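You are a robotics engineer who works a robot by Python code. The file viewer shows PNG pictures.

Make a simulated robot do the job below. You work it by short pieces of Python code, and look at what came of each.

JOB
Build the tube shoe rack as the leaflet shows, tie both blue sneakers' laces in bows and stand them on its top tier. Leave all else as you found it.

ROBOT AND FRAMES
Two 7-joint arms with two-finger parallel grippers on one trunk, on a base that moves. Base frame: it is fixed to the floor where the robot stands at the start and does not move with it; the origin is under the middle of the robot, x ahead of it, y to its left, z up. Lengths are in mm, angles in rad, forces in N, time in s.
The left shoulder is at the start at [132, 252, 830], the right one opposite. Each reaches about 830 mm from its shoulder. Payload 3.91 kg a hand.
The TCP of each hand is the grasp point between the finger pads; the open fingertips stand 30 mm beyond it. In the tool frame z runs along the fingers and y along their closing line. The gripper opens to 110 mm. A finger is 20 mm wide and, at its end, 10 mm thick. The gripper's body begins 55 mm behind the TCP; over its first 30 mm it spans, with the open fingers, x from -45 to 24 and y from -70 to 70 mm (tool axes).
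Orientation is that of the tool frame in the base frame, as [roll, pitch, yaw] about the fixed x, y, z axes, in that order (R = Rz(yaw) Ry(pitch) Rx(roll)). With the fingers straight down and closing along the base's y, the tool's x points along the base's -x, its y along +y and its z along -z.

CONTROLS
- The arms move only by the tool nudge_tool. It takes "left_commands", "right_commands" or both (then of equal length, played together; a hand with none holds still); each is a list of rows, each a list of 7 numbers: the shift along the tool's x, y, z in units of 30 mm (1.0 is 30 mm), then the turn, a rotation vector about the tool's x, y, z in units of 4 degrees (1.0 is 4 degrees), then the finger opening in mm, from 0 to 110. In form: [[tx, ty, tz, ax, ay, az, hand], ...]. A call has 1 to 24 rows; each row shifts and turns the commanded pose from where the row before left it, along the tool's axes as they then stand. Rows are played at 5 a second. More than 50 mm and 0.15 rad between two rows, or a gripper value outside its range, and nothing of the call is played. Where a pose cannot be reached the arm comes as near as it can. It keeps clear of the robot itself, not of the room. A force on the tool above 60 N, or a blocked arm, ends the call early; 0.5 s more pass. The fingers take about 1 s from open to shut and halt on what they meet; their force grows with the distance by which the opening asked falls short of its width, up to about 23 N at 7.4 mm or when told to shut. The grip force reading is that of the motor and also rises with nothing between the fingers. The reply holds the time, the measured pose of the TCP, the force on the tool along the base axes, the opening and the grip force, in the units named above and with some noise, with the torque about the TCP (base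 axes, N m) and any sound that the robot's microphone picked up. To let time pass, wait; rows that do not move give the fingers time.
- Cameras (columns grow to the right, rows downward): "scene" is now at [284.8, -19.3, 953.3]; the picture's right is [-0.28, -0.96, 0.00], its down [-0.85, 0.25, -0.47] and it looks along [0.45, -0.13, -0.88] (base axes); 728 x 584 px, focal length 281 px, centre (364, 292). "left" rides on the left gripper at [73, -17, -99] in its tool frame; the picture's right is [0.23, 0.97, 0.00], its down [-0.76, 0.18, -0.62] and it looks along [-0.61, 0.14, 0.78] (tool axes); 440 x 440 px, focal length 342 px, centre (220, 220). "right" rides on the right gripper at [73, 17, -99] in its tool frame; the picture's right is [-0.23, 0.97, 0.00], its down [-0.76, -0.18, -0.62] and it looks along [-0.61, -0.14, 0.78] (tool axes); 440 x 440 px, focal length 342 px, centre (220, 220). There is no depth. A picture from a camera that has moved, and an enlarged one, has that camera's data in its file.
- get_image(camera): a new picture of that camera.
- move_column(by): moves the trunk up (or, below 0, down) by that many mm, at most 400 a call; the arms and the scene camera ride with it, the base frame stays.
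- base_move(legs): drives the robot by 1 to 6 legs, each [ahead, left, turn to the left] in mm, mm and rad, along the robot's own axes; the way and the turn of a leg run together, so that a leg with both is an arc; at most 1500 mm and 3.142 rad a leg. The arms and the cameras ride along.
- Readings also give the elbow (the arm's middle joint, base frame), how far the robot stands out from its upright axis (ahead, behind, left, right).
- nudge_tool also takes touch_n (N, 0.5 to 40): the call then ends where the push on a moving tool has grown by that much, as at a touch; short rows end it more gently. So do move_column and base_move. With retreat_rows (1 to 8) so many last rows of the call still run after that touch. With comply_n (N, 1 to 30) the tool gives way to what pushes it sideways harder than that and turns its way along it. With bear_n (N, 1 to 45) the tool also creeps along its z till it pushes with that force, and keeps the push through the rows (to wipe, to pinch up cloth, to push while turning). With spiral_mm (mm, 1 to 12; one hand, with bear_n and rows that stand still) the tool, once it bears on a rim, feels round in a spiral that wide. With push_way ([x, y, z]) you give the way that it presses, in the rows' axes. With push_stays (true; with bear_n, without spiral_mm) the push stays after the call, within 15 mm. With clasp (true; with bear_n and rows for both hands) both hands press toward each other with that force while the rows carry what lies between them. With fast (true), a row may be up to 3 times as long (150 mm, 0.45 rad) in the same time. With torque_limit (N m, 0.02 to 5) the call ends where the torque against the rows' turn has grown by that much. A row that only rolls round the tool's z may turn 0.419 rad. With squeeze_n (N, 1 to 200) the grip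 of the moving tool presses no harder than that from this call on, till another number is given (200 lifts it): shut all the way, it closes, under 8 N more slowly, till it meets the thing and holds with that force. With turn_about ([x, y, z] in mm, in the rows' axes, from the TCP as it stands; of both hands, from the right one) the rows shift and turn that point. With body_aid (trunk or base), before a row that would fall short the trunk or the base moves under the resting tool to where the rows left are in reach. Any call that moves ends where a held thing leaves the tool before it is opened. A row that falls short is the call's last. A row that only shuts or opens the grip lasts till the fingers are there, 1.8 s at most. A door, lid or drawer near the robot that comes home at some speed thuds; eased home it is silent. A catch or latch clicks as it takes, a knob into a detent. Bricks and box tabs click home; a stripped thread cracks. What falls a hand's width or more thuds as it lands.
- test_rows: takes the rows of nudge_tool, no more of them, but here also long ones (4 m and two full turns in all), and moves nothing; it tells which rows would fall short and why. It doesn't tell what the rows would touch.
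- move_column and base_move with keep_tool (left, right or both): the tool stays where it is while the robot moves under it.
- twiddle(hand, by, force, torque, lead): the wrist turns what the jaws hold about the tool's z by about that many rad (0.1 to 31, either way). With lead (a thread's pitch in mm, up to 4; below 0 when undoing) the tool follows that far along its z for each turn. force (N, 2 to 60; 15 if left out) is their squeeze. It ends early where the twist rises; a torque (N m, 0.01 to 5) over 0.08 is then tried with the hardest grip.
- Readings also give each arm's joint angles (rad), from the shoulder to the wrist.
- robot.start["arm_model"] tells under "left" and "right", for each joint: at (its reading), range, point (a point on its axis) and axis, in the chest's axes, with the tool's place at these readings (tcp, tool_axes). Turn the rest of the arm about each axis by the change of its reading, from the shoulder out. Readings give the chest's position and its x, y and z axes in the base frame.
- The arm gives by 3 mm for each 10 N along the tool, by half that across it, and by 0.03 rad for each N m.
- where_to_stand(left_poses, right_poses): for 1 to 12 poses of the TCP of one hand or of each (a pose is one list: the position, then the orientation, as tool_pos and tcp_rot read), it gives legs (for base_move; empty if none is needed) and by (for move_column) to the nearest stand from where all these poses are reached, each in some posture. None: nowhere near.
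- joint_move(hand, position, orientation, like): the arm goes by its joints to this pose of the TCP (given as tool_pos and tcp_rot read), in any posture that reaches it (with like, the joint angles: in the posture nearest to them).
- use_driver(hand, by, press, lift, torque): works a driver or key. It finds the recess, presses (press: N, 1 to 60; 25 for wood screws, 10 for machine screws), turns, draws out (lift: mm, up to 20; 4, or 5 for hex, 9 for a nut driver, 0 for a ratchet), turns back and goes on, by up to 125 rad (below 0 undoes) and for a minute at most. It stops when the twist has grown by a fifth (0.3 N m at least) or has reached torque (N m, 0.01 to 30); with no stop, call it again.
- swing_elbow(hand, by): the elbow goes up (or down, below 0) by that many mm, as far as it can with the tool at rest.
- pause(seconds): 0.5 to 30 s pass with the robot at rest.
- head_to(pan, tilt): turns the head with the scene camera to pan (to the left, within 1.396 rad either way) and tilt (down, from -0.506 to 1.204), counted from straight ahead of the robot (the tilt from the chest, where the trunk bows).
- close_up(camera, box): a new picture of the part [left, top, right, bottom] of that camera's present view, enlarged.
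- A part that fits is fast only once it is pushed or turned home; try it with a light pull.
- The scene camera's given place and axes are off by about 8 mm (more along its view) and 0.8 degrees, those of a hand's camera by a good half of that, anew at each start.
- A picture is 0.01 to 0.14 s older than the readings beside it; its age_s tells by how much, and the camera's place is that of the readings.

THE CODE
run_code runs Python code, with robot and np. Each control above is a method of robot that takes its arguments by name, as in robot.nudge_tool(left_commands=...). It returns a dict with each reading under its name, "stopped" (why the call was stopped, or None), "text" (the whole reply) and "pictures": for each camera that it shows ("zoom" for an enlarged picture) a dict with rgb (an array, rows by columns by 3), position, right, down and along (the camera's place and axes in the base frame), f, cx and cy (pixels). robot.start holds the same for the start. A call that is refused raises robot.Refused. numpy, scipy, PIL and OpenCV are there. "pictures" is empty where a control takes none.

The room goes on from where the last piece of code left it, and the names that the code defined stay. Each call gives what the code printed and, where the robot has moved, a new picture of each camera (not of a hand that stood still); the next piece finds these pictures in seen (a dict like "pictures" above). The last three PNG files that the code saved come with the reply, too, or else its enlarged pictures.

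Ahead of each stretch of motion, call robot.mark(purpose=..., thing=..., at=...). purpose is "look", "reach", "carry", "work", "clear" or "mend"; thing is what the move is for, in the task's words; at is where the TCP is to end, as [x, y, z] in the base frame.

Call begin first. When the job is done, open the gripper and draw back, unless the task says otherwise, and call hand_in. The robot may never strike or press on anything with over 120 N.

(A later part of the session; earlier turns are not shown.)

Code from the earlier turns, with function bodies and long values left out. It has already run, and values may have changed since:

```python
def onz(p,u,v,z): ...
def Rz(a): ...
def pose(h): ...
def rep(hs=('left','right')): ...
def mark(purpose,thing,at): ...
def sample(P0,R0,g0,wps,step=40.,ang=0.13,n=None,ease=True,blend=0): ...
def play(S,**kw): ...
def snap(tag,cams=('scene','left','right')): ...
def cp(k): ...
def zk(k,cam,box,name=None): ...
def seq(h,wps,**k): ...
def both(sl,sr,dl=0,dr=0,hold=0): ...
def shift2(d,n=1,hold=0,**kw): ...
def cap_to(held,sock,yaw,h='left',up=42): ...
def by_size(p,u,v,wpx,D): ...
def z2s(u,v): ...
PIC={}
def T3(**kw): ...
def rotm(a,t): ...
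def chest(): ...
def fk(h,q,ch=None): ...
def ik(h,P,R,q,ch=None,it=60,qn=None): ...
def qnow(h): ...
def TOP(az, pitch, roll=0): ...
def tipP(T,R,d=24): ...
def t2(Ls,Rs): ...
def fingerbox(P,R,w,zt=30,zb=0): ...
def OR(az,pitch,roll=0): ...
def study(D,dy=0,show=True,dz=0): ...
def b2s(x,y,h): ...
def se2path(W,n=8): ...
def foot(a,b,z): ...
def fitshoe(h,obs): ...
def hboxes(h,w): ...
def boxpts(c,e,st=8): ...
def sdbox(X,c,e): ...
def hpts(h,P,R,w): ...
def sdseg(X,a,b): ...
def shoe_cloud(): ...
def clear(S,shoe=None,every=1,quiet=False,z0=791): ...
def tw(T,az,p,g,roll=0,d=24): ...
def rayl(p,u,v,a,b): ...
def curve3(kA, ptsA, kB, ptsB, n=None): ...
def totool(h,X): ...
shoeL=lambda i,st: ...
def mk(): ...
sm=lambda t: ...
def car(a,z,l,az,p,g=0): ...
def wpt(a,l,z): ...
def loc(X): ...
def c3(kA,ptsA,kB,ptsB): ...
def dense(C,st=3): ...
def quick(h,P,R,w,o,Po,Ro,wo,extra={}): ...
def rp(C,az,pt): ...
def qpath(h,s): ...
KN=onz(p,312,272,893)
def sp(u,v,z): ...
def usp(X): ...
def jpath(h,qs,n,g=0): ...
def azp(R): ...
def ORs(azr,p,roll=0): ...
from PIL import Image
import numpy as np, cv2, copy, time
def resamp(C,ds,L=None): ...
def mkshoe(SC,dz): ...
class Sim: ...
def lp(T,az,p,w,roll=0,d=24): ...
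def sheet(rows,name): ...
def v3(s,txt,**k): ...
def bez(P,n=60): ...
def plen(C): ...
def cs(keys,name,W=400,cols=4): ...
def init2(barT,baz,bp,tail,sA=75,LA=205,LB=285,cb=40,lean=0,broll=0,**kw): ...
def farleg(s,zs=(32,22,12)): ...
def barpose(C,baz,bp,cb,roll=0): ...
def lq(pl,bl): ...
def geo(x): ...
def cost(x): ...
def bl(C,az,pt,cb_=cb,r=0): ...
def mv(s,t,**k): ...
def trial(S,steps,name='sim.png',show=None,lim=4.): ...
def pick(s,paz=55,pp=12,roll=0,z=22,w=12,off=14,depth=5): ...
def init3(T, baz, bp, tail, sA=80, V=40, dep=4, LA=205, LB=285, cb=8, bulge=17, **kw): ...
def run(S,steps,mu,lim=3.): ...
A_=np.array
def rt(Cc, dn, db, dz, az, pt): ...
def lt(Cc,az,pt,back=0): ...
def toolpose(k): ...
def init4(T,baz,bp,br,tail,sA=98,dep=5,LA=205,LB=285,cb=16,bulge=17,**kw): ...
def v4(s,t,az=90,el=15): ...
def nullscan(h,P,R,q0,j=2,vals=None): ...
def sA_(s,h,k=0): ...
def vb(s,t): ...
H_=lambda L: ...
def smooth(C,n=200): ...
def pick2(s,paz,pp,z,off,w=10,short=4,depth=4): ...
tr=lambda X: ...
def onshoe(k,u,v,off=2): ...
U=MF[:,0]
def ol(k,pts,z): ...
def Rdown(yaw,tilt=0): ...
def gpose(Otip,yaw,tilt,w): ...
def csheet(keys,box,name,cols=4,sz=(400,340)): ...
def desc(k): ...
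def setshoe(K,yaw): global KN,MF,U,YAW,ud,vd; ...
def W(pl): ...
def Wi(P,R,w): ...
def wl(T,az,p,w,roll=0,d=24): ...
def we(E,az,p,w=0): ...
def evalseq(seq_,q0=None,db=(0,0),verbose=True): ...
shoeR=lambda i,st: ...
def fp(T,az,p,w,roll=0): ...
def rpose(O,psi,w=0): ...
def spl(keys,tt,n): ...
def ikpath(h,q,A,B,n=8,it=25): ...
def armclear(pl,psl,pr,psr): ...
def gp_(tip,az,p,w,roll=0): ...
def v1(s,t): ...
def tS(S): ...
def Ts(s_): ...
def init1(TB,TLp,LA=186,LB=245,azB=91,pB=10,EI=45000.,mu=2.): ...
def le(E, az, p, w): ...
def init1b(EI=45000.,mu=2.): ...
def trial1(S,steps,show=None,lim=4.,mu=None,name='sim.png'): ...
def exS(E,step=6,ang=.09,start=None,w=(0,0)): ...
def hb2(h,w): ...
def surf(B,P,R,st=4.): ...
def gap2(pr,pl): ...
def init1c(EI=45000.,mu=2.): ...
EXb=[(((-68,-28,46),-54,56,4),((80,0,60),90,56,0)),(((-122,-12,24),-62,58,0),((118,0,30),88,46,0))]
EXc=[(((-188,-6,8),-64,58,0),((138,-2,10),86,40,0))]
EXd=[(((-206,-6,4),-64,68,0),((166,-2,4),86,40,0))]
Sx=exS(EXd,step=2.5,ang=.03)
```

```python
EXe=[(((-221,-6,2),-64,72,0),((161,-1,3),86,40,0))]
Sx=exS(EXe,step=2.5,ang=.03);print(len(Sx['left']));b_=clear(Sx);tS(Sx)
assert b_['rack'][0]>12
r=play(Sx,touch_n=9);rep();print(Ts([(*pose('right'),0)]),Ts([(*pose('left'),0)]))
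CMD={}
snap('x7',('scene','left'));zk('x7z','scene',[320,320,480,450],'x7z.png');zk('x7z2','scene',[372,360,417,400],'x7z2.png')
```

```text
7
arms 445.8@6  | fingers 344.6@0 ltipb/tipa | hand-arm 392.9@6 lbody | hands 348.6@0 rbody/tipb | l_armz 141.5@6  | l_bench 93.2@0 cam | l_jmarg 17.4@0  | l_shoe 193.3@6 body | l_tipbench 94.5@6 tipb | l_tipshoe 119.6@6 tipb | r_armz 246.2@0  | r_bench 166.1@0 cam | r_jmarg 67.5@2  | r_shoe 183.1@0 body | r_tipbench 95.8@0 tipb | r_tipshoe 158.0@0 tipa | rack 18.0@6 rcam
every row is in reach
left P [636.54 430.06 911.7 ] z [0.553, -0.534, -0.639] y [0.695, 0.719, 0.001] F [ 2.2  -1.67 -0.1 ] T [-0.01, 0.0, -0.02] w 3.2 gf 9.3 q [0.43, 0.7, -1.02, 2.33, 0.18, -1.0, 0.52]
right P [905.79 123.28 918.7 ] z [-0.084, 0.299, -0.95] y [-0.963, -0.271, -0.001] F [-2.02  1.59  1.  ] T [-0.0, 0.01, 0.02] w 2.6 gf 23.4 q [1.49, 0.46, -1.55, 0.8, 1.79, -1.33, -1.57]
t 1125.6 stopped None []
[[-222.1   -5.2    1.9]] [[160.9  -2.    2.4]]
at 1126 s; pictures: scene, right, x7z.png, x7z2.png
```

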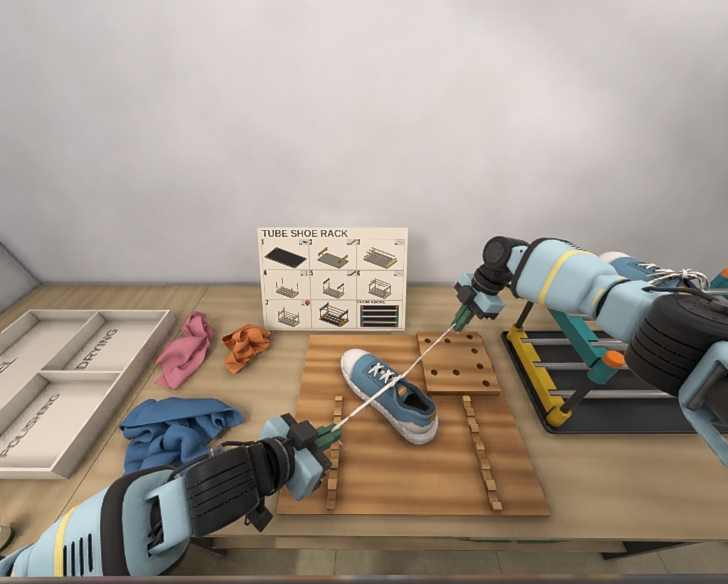

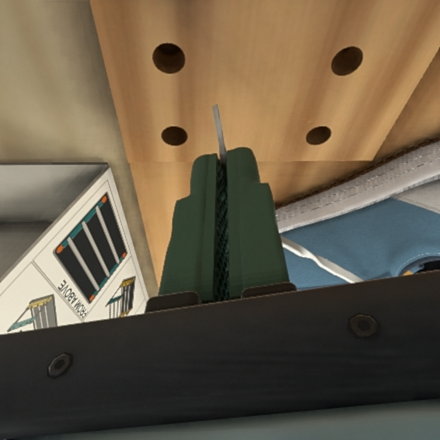

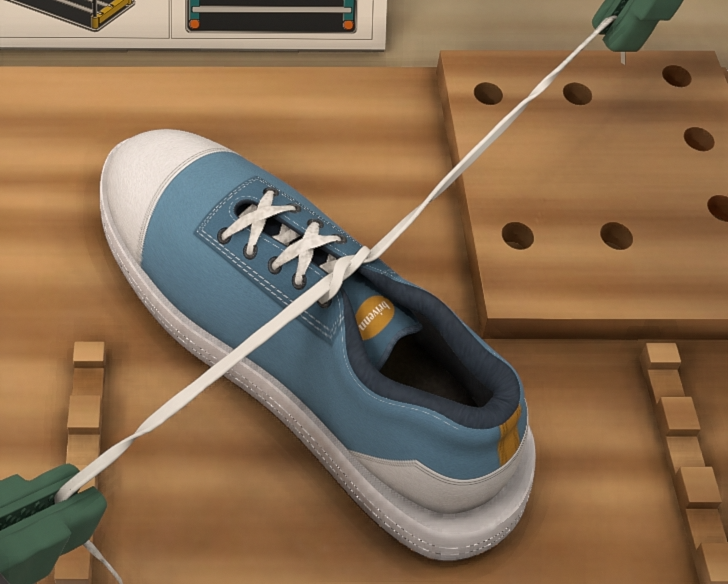

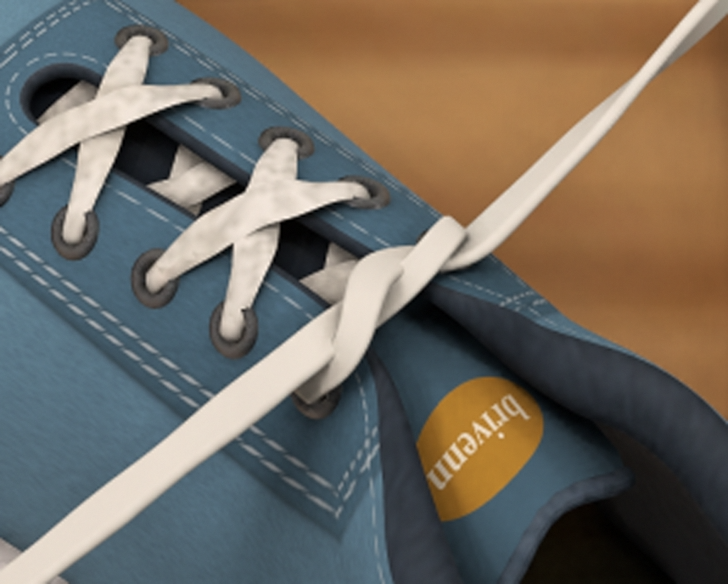

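```python
r=shift2({'right':-U*6,'left':U*5},n=4,hold=2,touch_n=8);rep();print(Ts([(*pose('right'),0)]),Ts([(*pose('left'),0)]))
CMD={}
snap('x8');zk('x8z','scene',[320,320,480,450],'x8z.png');zk('x8z2','scene',[372,360,417,400],'x8z2.png')
```

```text
left P [634.92 431.79 912.3 ] z [0.554, -0.528, -0.644] y [0.694, 0.72, 0.007] F [ 3.1  -4.51 -0.3 ] T [0.02, 0.0, 0.0] w 3.2 gf 9.6 q [0.43, 0.7, -1.02, 2.34, 0.18, -1.01, 0.52]
right P [908.43 118.98 919.2 ] z [-0.084, 0.3, -0.95] y [-0.963, -0.271, -0.001] F [-2.51  4.12 -1.3 ] T [0.02, 0.02, 0.02] w 2.6 gf 22.9 q [1.49, 0.45, -1.54, 0.76, 1.8, -1.34, -1.6]
t 1127.4 stopped None []
[[-227.1   -6.1    2.4]] [[163.4  -1.9   2.8]]
at 1127 s; pictures: scene, right, x8z.png, x8z2.png
```

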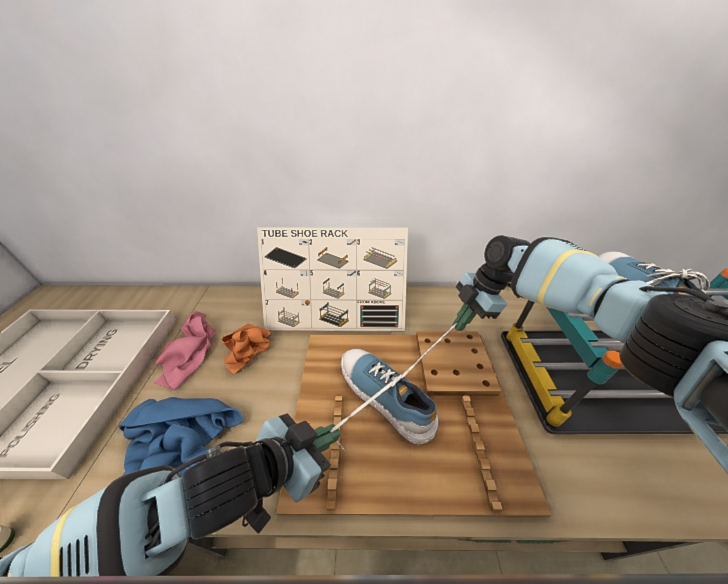

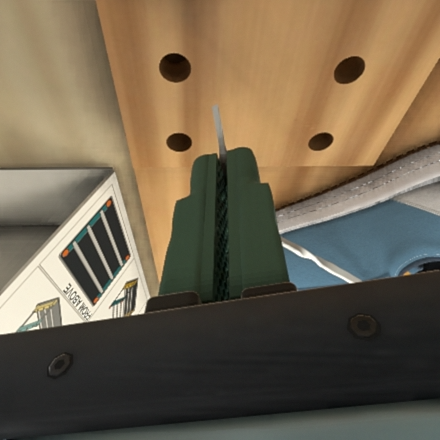

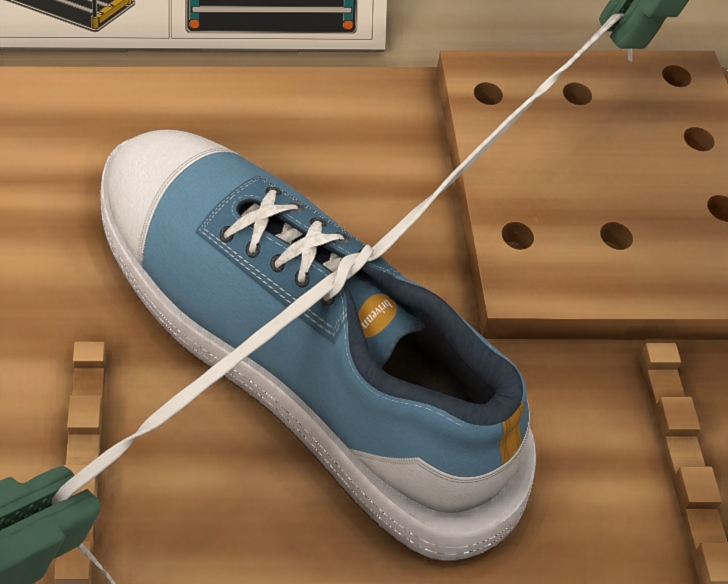

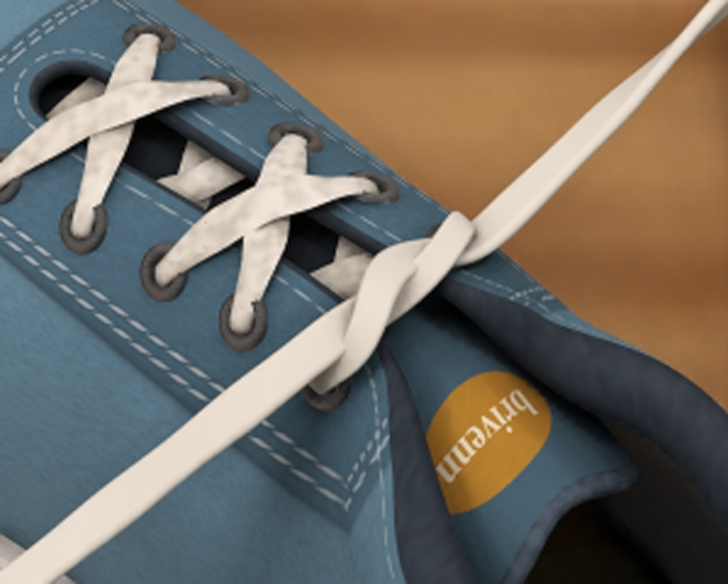

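```python
p=cp('x8z2')
E2=[onz(p,*q_,z) for q_,z in(((328,392),888),((243,322),883),((378,188),883),((165,272),878.5),((293,137),878.5),((83,228),873),((226,90),873),((148,38),868))]
print(np.round(E2,1))
mids=np.array([(E2[1]+E2[2])/2,(E2[3]+E2[4])/2,(E2[5]+E2[6])/2]);print(mids.round(1),np.degrees(np.arctan2(*(mids[2]-mids[0])[[1,0]])),[np.degrees(np.arctan2(*(E2[a]-E2[a+1])[[1,0]]))-90 for a in(1,3,5)])
print('knot',onz(p,397,290,896).round(1),usp(onz(p,397,290,896)))
print('toe',onz(cp('x8z'),128,143,838).round(),'heel',onz(cp('x8z'),510,428,880).round())
csheet(['q3s','q4s','r0s','r1s','r3s','r4s','r5s','r7s','r8s','r9s','s1s','s2s'],(250,290,480,490),'c1.png',sz=(400,348))
csheet(['r5z','r7z','r8z','r9z','s1z','s2z','s3z','s4z','s5z','s6z','s7z','s8z'],None,'c2.png',sz=(436,350))
csheet(['s4rz','s6rz','s7rz','s8rz','s9rz','t0rz','s9z','t0z','t1z','t2z','t3z','t4z'],None,'c3.png',sz=(400,380))
KN0=A_([729.2,344.3,893]);M0=np.column_stack([Rz(-26)@A_([0,-1.,0]),Rz(-26)@A_([1.,0,0]),[0,0,1]])
def desc0(k):
    P,R=toolpose(k);T=M0.T@(P+24*R[:,2]-KN0);z=R[:,2]
    az=np.degrees(np.arctan2(z[1],z[0]));p=np.degrees(np.arcsin(-z[2]));R0=OR(az,p,0);ro=np.degrees(np.arctan2(R0[:,1]@R[:,0],R0[:,0]@R[:,0]))
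    return '%s T%s az%.0f p%.0f r%.0f'%(k,T.round().astype(int).tolist(),az+26,p,ro)
for t in ['q3','q4']+['r%d'%i for i in range(10)]+['s%d'%i for i in range(1,10)]+['t%d'%i for i in range(5)]:
    print(' | '.join(desc0(t+h) for h in 'lr' if t+h in PIC))
```

```text
[[745.9 304.6 888. ]
 [760.1 315.8 883. ]
 [782.6 294.  883. ]
 [771.1 326.7 878.5]
 [794.5 305.9 878.5]
 [782.  338.6 873. ]
 [806.6 315.3 873. ]
 [819.8 327.  868. ]]
[[771.3 304.9 883. ]
 [782.8 316.3 878.5]
 [794.3 327.  873. ]] 43.80729634459247 [np.float64(45.96855883923854), np.float64(48.31886969475107), np.float64(46.591144450981744)]
knot [757.4 294.2 896. ] [-2.5 -4.4  2. ]
toe [873. 407. 838.] heel [689. 228. 880.]
q3l T[130, -89, -68] az-28 p76 r1 | q3r T[93, 84, 43] az91 p58 r-1
q4l T[-141, -20, 98] az-52 p66 r1 | q4r T[93, 84, 43] az91 p58 r-1
r0l T[-141, -20, 98] az-52 p66 r1 | r0r T[93, 84, 43] az91 p58 r-1
r1l T[-141, -20, 98] az-52 p66 r1 | r1r T[93, 84, 43] az91 p58 r-1

r3l T[76, 25, 66] az-74 p64 r0 | r3r T[141, 46, 44] az105 p70 r-1
r4l T[95, 21, 29] az-74 p64 r0 | r4r T[141, 46, 44] az105 p70 r-1
r5l T[34, 23, 69] az-76 p35 r25 | r5r T[129, -72, -58] az-69 p90 r-102
r6r T[130, -73, -101] az-73 p90 r-105
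r7l T[-7, 0, 40] az-78 p21 r84 | r7r T[17, -60, 180] az85 p70 r-0
r8l T[-7, 0, 40] az-78 p21 r84 | r8r T[35, -26, 199] az92 p70 r0
r9l T[-7, -1, 38] az-78 p21 r84 | r9r T[-58, 69, -15] az150 p70 r1
s1l T[-6, -1, 38] az-78 p21 r84 | s1r T[57, -17, 34] az57 p14 r-0
s2l T[1, -1, 43] az-78 p21 r82 | s2r T[34, -5, 21] az58 p7 r-0
s3l T[1, -1, 43] az-78 p21 r82 | s3r T[6, 23, 16] az59 p7 r-0
s4l T[2, 3, 43] az-78 p21 r82 | s4r T[-3, 30, 13] az59 p7 r0
s5l T[2, 4, 45] az-78 p21 r82 | s5r T[-9, 34, 12] az58 p7 r0
s6l T[-5, 6, 36] az-83 p76 r85 | s6r T[11, 18, 12] az85 p16 r-0
s7l T[-15, 18, 35] az-86 p78 r84 | s7r T[23, -10, 12] az95 p36 r-0
s8l T[-35, 14, 25] az-84 p76 r50 | s8r T[48, -11, 11] az78 p38 r18
s9l T[-45, 4, 15] az-87 p78 r11 | s9r T[71, -7, 5] az45 p42 r52
t0l T[-49, 0, 9] az-90 p80 r1 | t0r T[87, -4, 5] az25 p46 r73
t1l T[-54, 1, 9] az-89 p80 r1 | t1r T[91, -3, 5] az24 p46 r73
t2l T[-57, 0, 10] az-89 p79 r2 | t2r T[93, -3, 5] az25 p45 r73

t4l T[-66, 14, 43] az-85 p72 r1 | t4r T[89, -3, 4] az24 p46 r73
at 1127 s; pictures: c1.png, c2.png, c3.png
```

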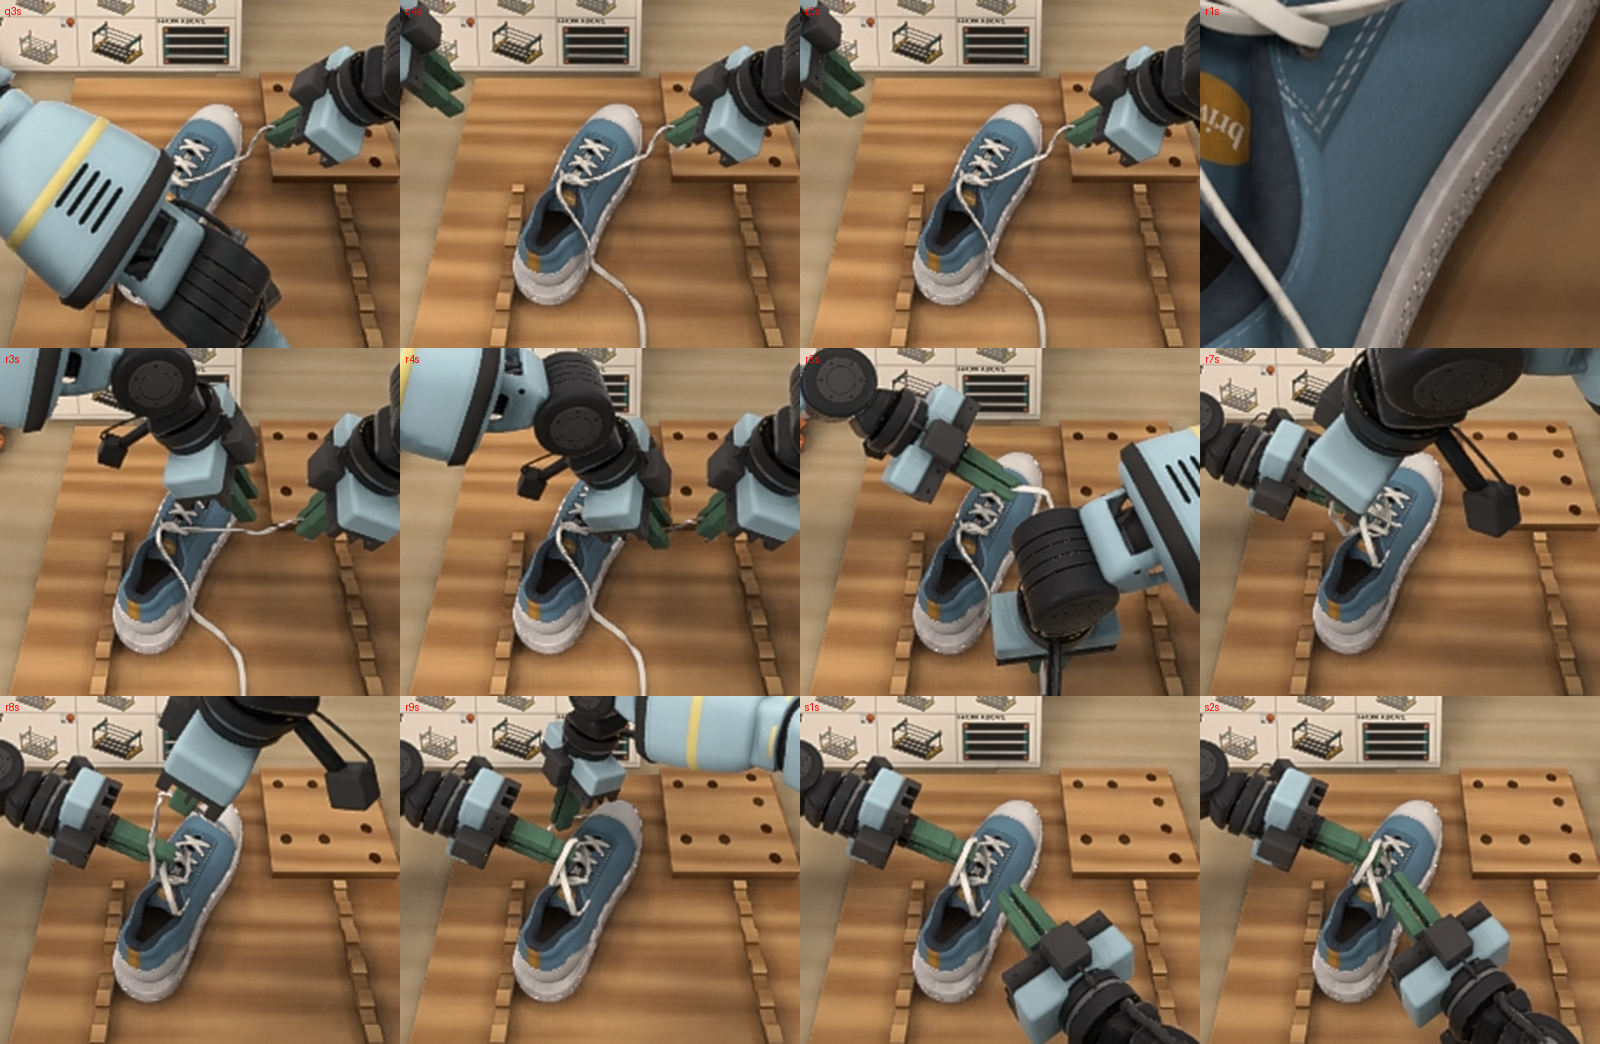

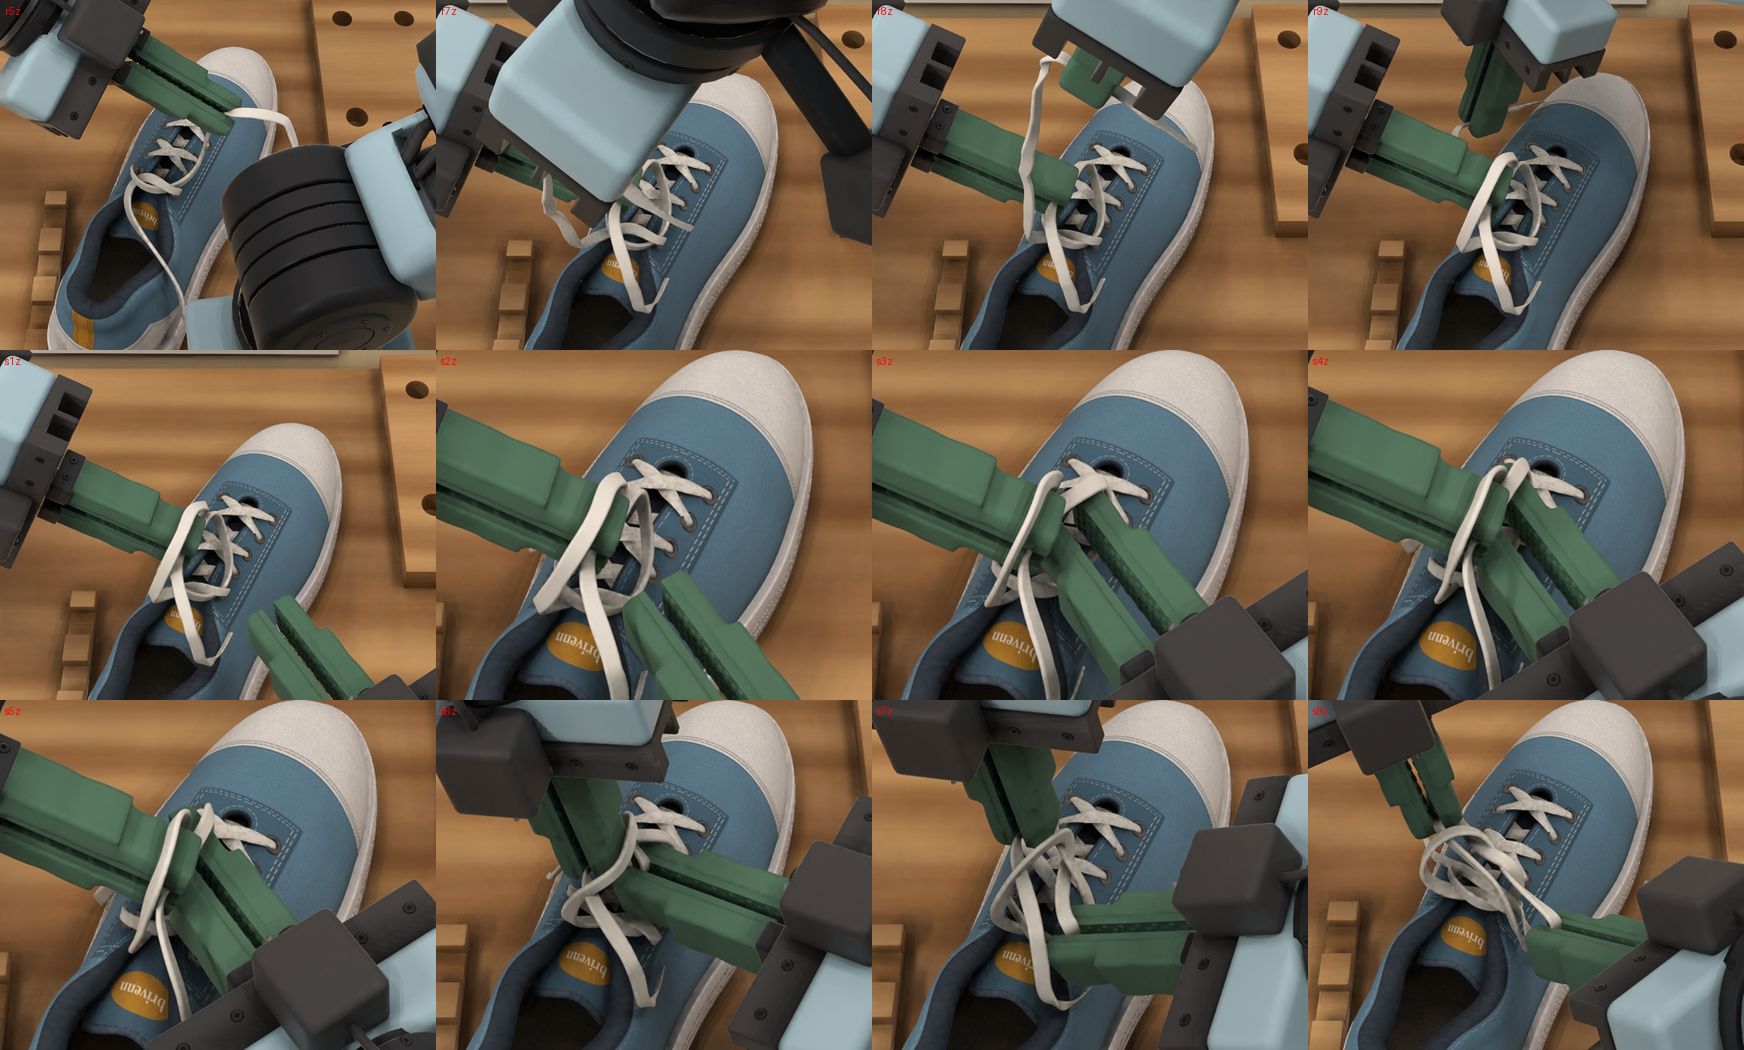

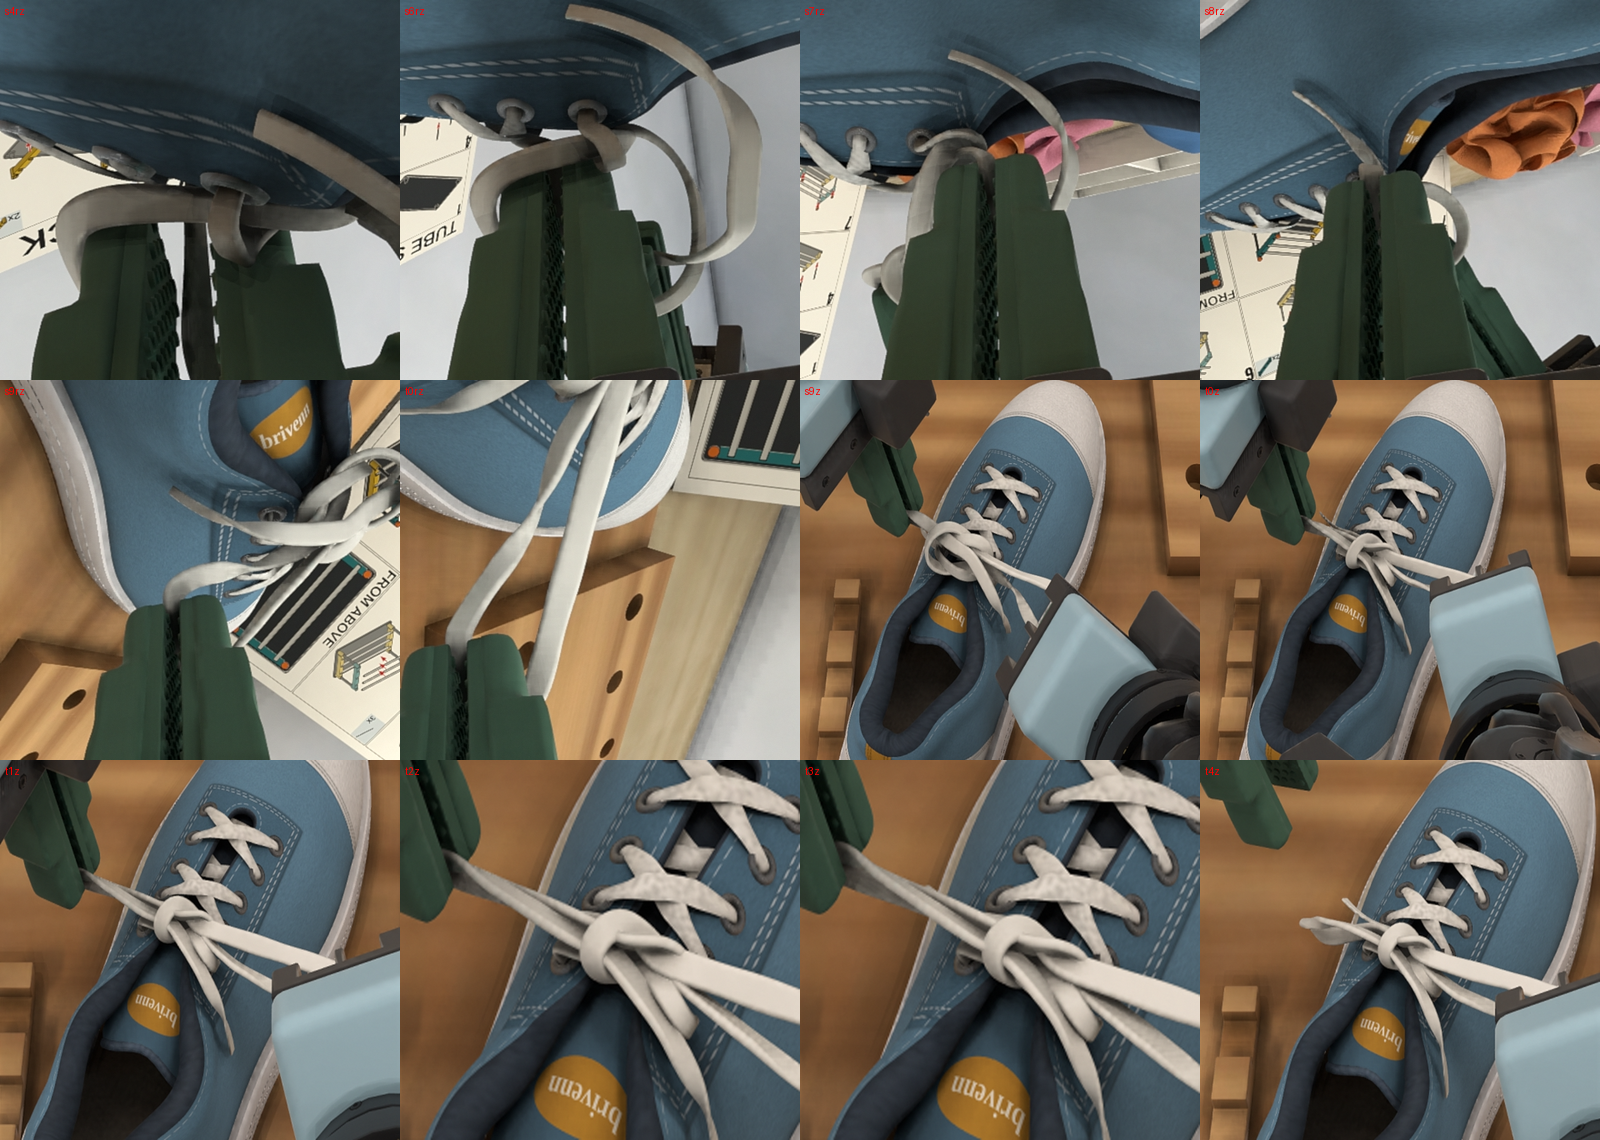

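```python
setshoe((759.5,293.7,893),45);CMD={}
print(Ts([(*pose('right'),0)]),Ts([(*pose('left'),0)]))
def ex_(pl,side=-1,dep=18): return pl[0]+pl[1]@A_([10*side,0,30-dep])
print('A len',np.linalg.norm(ex_(pose('left'))-KN-[0,0,3]),'B len',np.linalg.norm(ex_(pose('right'))-KN-[0,0,3]))
HA=wl((152,48,46),105,70,0);print('A dist',np.linalg.norm(ex_(HA)-KN-[0,0,3]))
Rw=[wl((-135,-75,55),-48,72,0),wl((-25,-135,72),-22,74,0),wl((75,-128,20),0,76,0),wl((120,-84,-70),10,78,0)]
sr=seq('right',Rw,step=28,ang=.12,blend=2);sl=seq('left',[wl((148,20,24),95,54,0),HA],step=8,ang=.06,blend=1)
S=both(sl,sr);print(len(sr),len(sl));clear(S);tS(S)
print([round(np.linalg.norm(ex_(x)-sp(-14,0,3))) for x in sr],[round(np.linalg.norm(ex_(x)-KN-[0,0,3])) for x in sl])
for h in S: Q,ps=qpath(h,S[h]);print(h,Q[-1].round(2),ps[3].round(),ps[5].round())
```

```text
[[-222.3  -14.6    3.4]] [[167.4  10.    3.8]]
A len 171.1733452435045 B len 218.13823373849493
A dist 164.55771993385545
18 11
arms 126.0@17  | fingers 127.1@17 ltipb/fina | hand-arm 60.8@17 lbody | hands 60.2@17 rflange/body | l_armz 143.4@0  | l_bench 101.0@0 cam | l_jmarg 17.4@0  | l_shoe 187.9@4 body | l_tipbench 96.7@0 tipb | l_tipshoe 115.6@4 tipa | r_armz 183.4@17  | r_bench 104.1@17 body | r_jmarg 16.1@12  | r_shoe 33.6@17 body | r_tipbench 24.1@17 tipb | r_tipshoe 44.7@11 tipb | rack 15.7@0 rcam
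every row is in reach
[194, 178, 165, 156, 149, 142, 140, 142, 150, 149, 144, 144, 149, 151, 148, 152, 159, 164] [169, 164, 160, 156, 153, 154, 156, 158, 161, 163, 165]
left [ 0.94  0.56 -1.03  2.14  0.93 -1.59  0.22] [ 543.  773. 1046.] [ 649.  498. 1140.]
right [ 1.24  0.46 -1.78  2.08  0.76 -1.35  1.14] [ 597.   -9. 1090.] [ 579.  294. 1032.]
at 1127 s; pictures: scene
```

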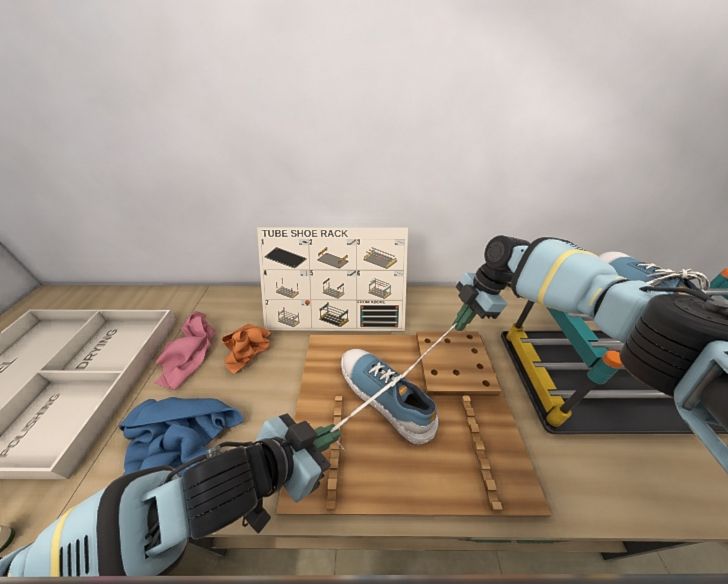

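```python
HA=wl((146,46,44),105,70,0)
Rw=[wl((-150,-85,65),-48,72,0),wl((-28,-152,92),-22,74,0),wl((82,-138,28),0,76,0),wl((120,-84,-70),10,78,0)]
sr=seq('right',Rw,step=28,ang=.12,blend=2);sl=seq('left',[wl((148,22,22),95,54,0),HA],step=8,ang=.06,blend=1)
S=both(sl,sr);b_=clear(S);tS(S)
print([round(np.linalg.norm(ex_(x)-sp(-14,0,3))) for x in sr])
mark('carry','right sneaker inner lace, lay it down for the other hand',Rw[-1][0])
r=play(S);rep()
snap('y0');zk('y0z','scene',[320,340,480,500],'y0z.png')
```

```text
arms 121.2@19  | fingers 124.5@19 rfina/tipb | hand-arm 57.0@19 lbody | hands 56.7@19 lbody/flange | l_armz 143.5@0  | l_bench 100.8@0 cam | l_jmarg 17.5@0  | l_shoe 186.5@7 dark | l_tipbench 96.5@0 tipb | l_tipshoe 114.8@4 tipa | r_armz 183.4@19  | r_bench 104.1@19 body | r_jmarg 10.6@14  | r_shoe 33.6@19 body | r_tipbench 24.1@19 tipb | r_tipshoe 56.8@18 tipb | rack 13.5@0 rcam
every row is in reach
[197, 185, 177, 173, 171, 164, 161, 162, 168, 177, 171, 164, 161, 162, 167, 159, 155, 156, 161, 164]
left P [683.43 438.43 960.6 ] z [0.173, -0.296, -0.939] y [0.865, 0.502, 0.001] F [-0.54  0.03 -0.4 ] T [0.02, 0.02, -0.01] w 3.2 gf 9.2 q [0.96, 0.56, -1.05, 2.13, 0.93, -1.58, 0.23]
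right P [611.25 313.57 843.9 ] z [0.176, 0.122, -0.977] y [-0.575, 0.818, -0.002] F [-0.31  0.03 -0.5 ] T [-0.0, -0.03, 0.01] w 2.6 gf 22.8 q [1.24, 0.47, -1.8, 2.08, 0.74, -1.33, 1.14]
t 1131.9 stopped None []
at 1132 s; pictures: scene, right, left, y0z.png
```

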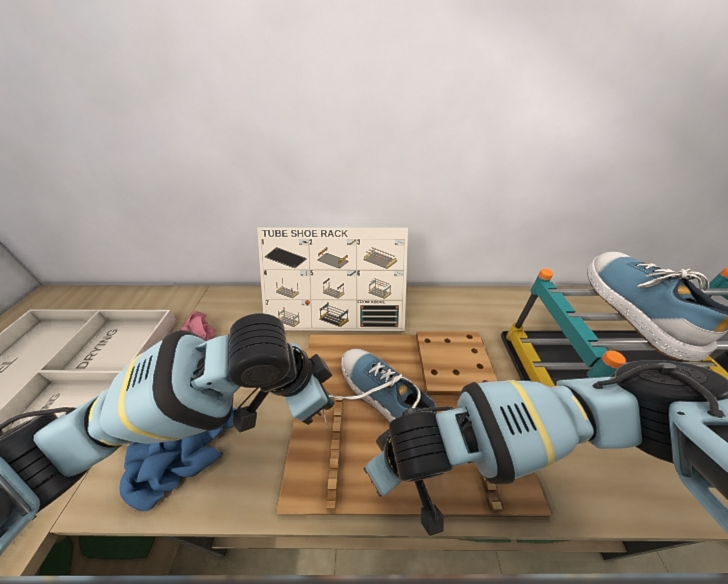

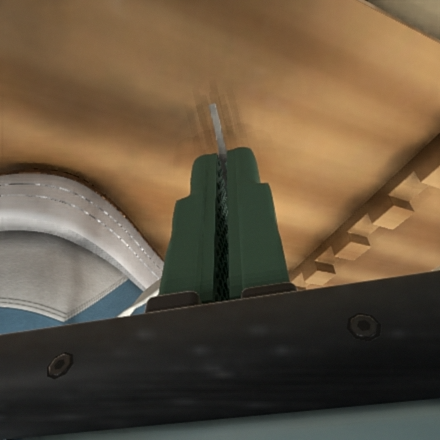

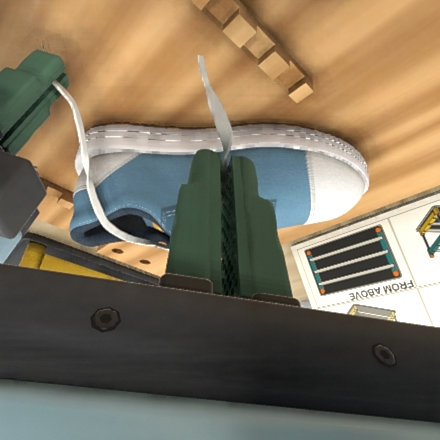

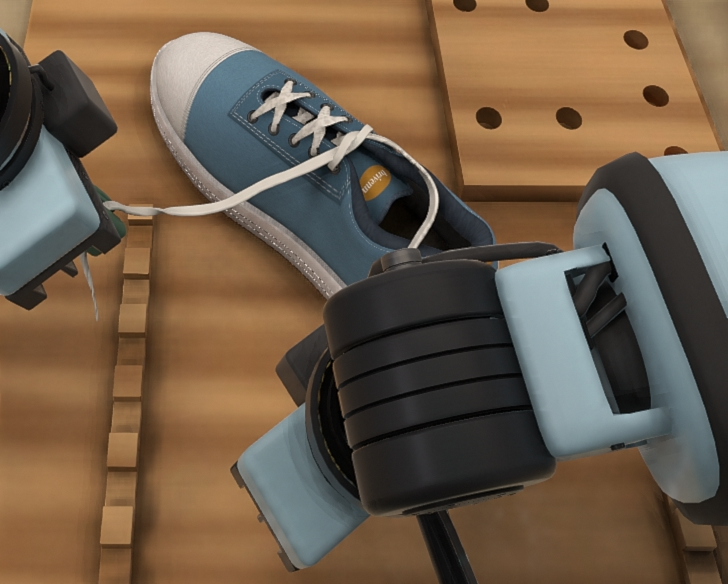

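```python
Pr,Rr=CMD['right'][:2]
o=(Pr,Rr,16)
ws=[wl((116,-80,-15),4,78,16),wl((92,-35,62),-40,72,16),wl((86,24,66),-74,64,16)]
sr=[(Pr,Rr,10),o,o]+sample(*o,ws,step=20,ang=.12,blend=2)
S={'right':sr};print(len(sr));b_=clear(S);tS(S);print(qpath('right',sr)[0][-1].round(2))
print(gap2(wl((103,31,32),-74,64,12),HA))
assert b_['hands'][0]>12 and b_['arms'][0]>12
mark('reach','right sneaker outer lace, to form a loop',wl((103,31,32),-74,64,12)[0])
r=play(S);rep()
snap('y1');zk('y1z','scene',[300,350,460,510],'y1z.png');zk('y1rz','right',[100,0,360,260],'y1rz.png')
```

```text
19
arms 103.5@7  | fingers 47.7@18 rtipa/tipb | hand-arm 57.9@2 lbody | hands 44.6@9 lbody/dark | r_armz 183.4@2  | r_bench 104.1@2 body | r_jmarg 34.3@6  | r_shoe 33.6@2 body | r_tipbench 24.1@2 tipb | r_tipshoe 51.1@1 tipb | rack 64.0@2 rarm
every row is in reach
[ 1.54  0.41 -1.59  1.66  1.73 -1.18 -0.9 ]
(24.7, 'ltipb', 'rtipa')
left P [683.52 438.61 960.5 ] z [0.173, -0.296, -0.939] y [0.865, 0.502, 0.001] F [ 0.17  0.14 -0.1 ] T [-0.02, -0.04, 0.0] w 3.2 gf 9.0 q [0.96, 0.56, -1.05, 2.13, 0.93, -1.58, 0.23]
right P [722.26 360.58 979.8 ] z [-0.213, 0.385, -0.898] y [-0.873, -0.488, -0.002] F [1.14 0.8  0.1 ] T [0.02, 0.01, 0.0] w 16.4 gf 0.0 q [1.53, 0.42, -1.58, 1.66, 1.72, -1.19, -0.91]
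t 1136.4 stopped None []
at 1136 s; pictures: scene, right, y1z.png, y1rz.png
```

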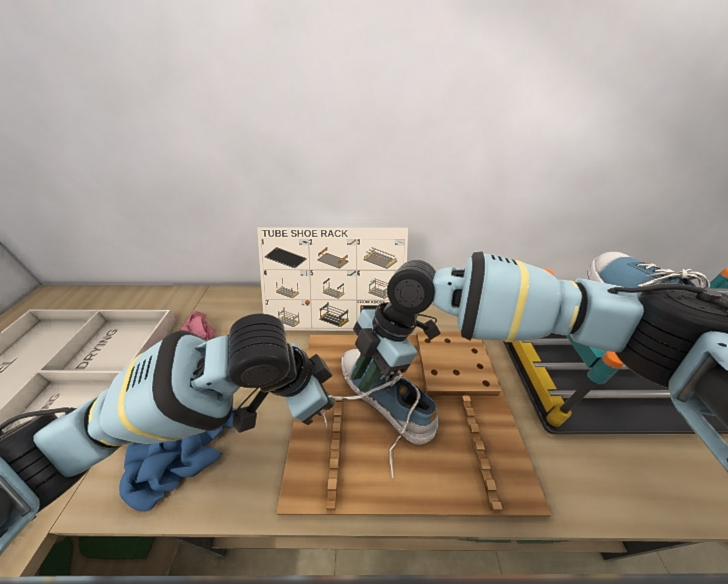

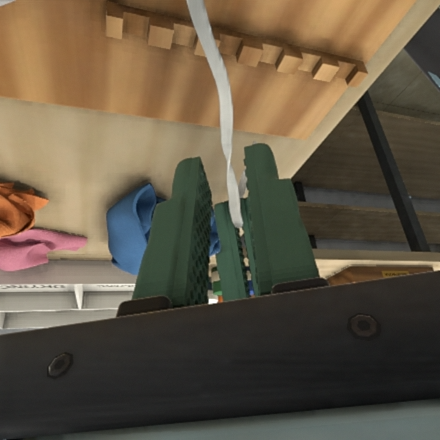

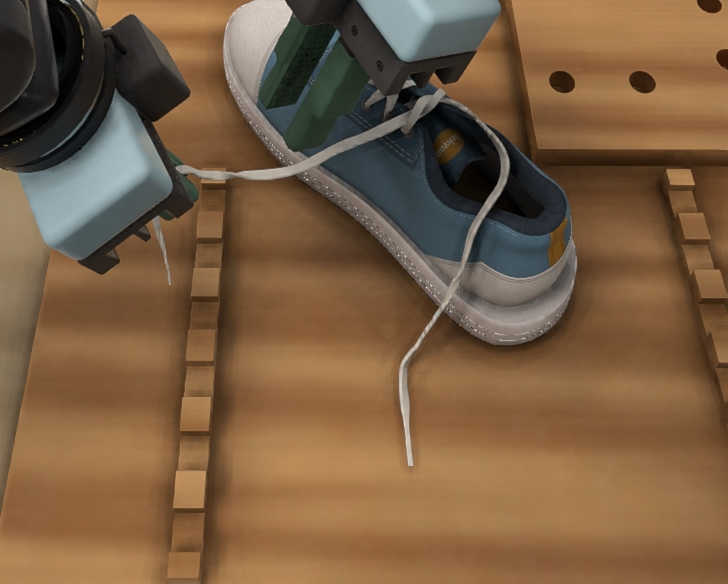

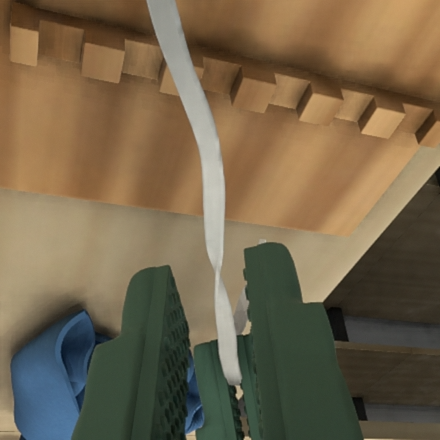

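```python
XA=c3('y1z',[(395,124),(360,137),(330,153),(305,167),(275,174),(245,175),(220,175),(200,173)],'y1r',[(190,-30),(196,0),(208,42),(222,80),(227,120),(228,155),(232,190),(237,222)]);a_=usp(XA);print(a_.tolist())
print(np.cumsum(np.linalg.norm(np.diff(np.vstack([[0,0,3],[14,2,4],a_]),axis=0),axis=1)).round())
csheet(['r3z','r3lz','r3rz','r4z','r4lz','r5z'],None,'c1.png',cols=3,sz=(560,500))
csheet(['r7lz','r8lz','r9lz','s1lz','s1rz','s2rz'],None,'c2.png',cols=3,sz=(500,500))
Image.fromarray(PIC['s2z']['rgb']).save('c3.png')
```

```text
res [7.2, 0.2, 0.0, 0.0, 0.0, 0.0, 0.2, 0.0]
[[30.9, 2.0, 22.5], [44.8, 11.1, 9.9], [63.6, 16.4, 9.7], [80.1, 19.5, 11.9], [97.1, 25.1, 19.5], [111.6, 32.4, 28.1], [123.5, 38.0, 36.4], [133.0, 41.8, 46.2]]
[ 14.  39.  60.  80.  97. 116. 134. 150. 164.]
at 1136 s; pictures: c1.png, c2.png, c3.png
```

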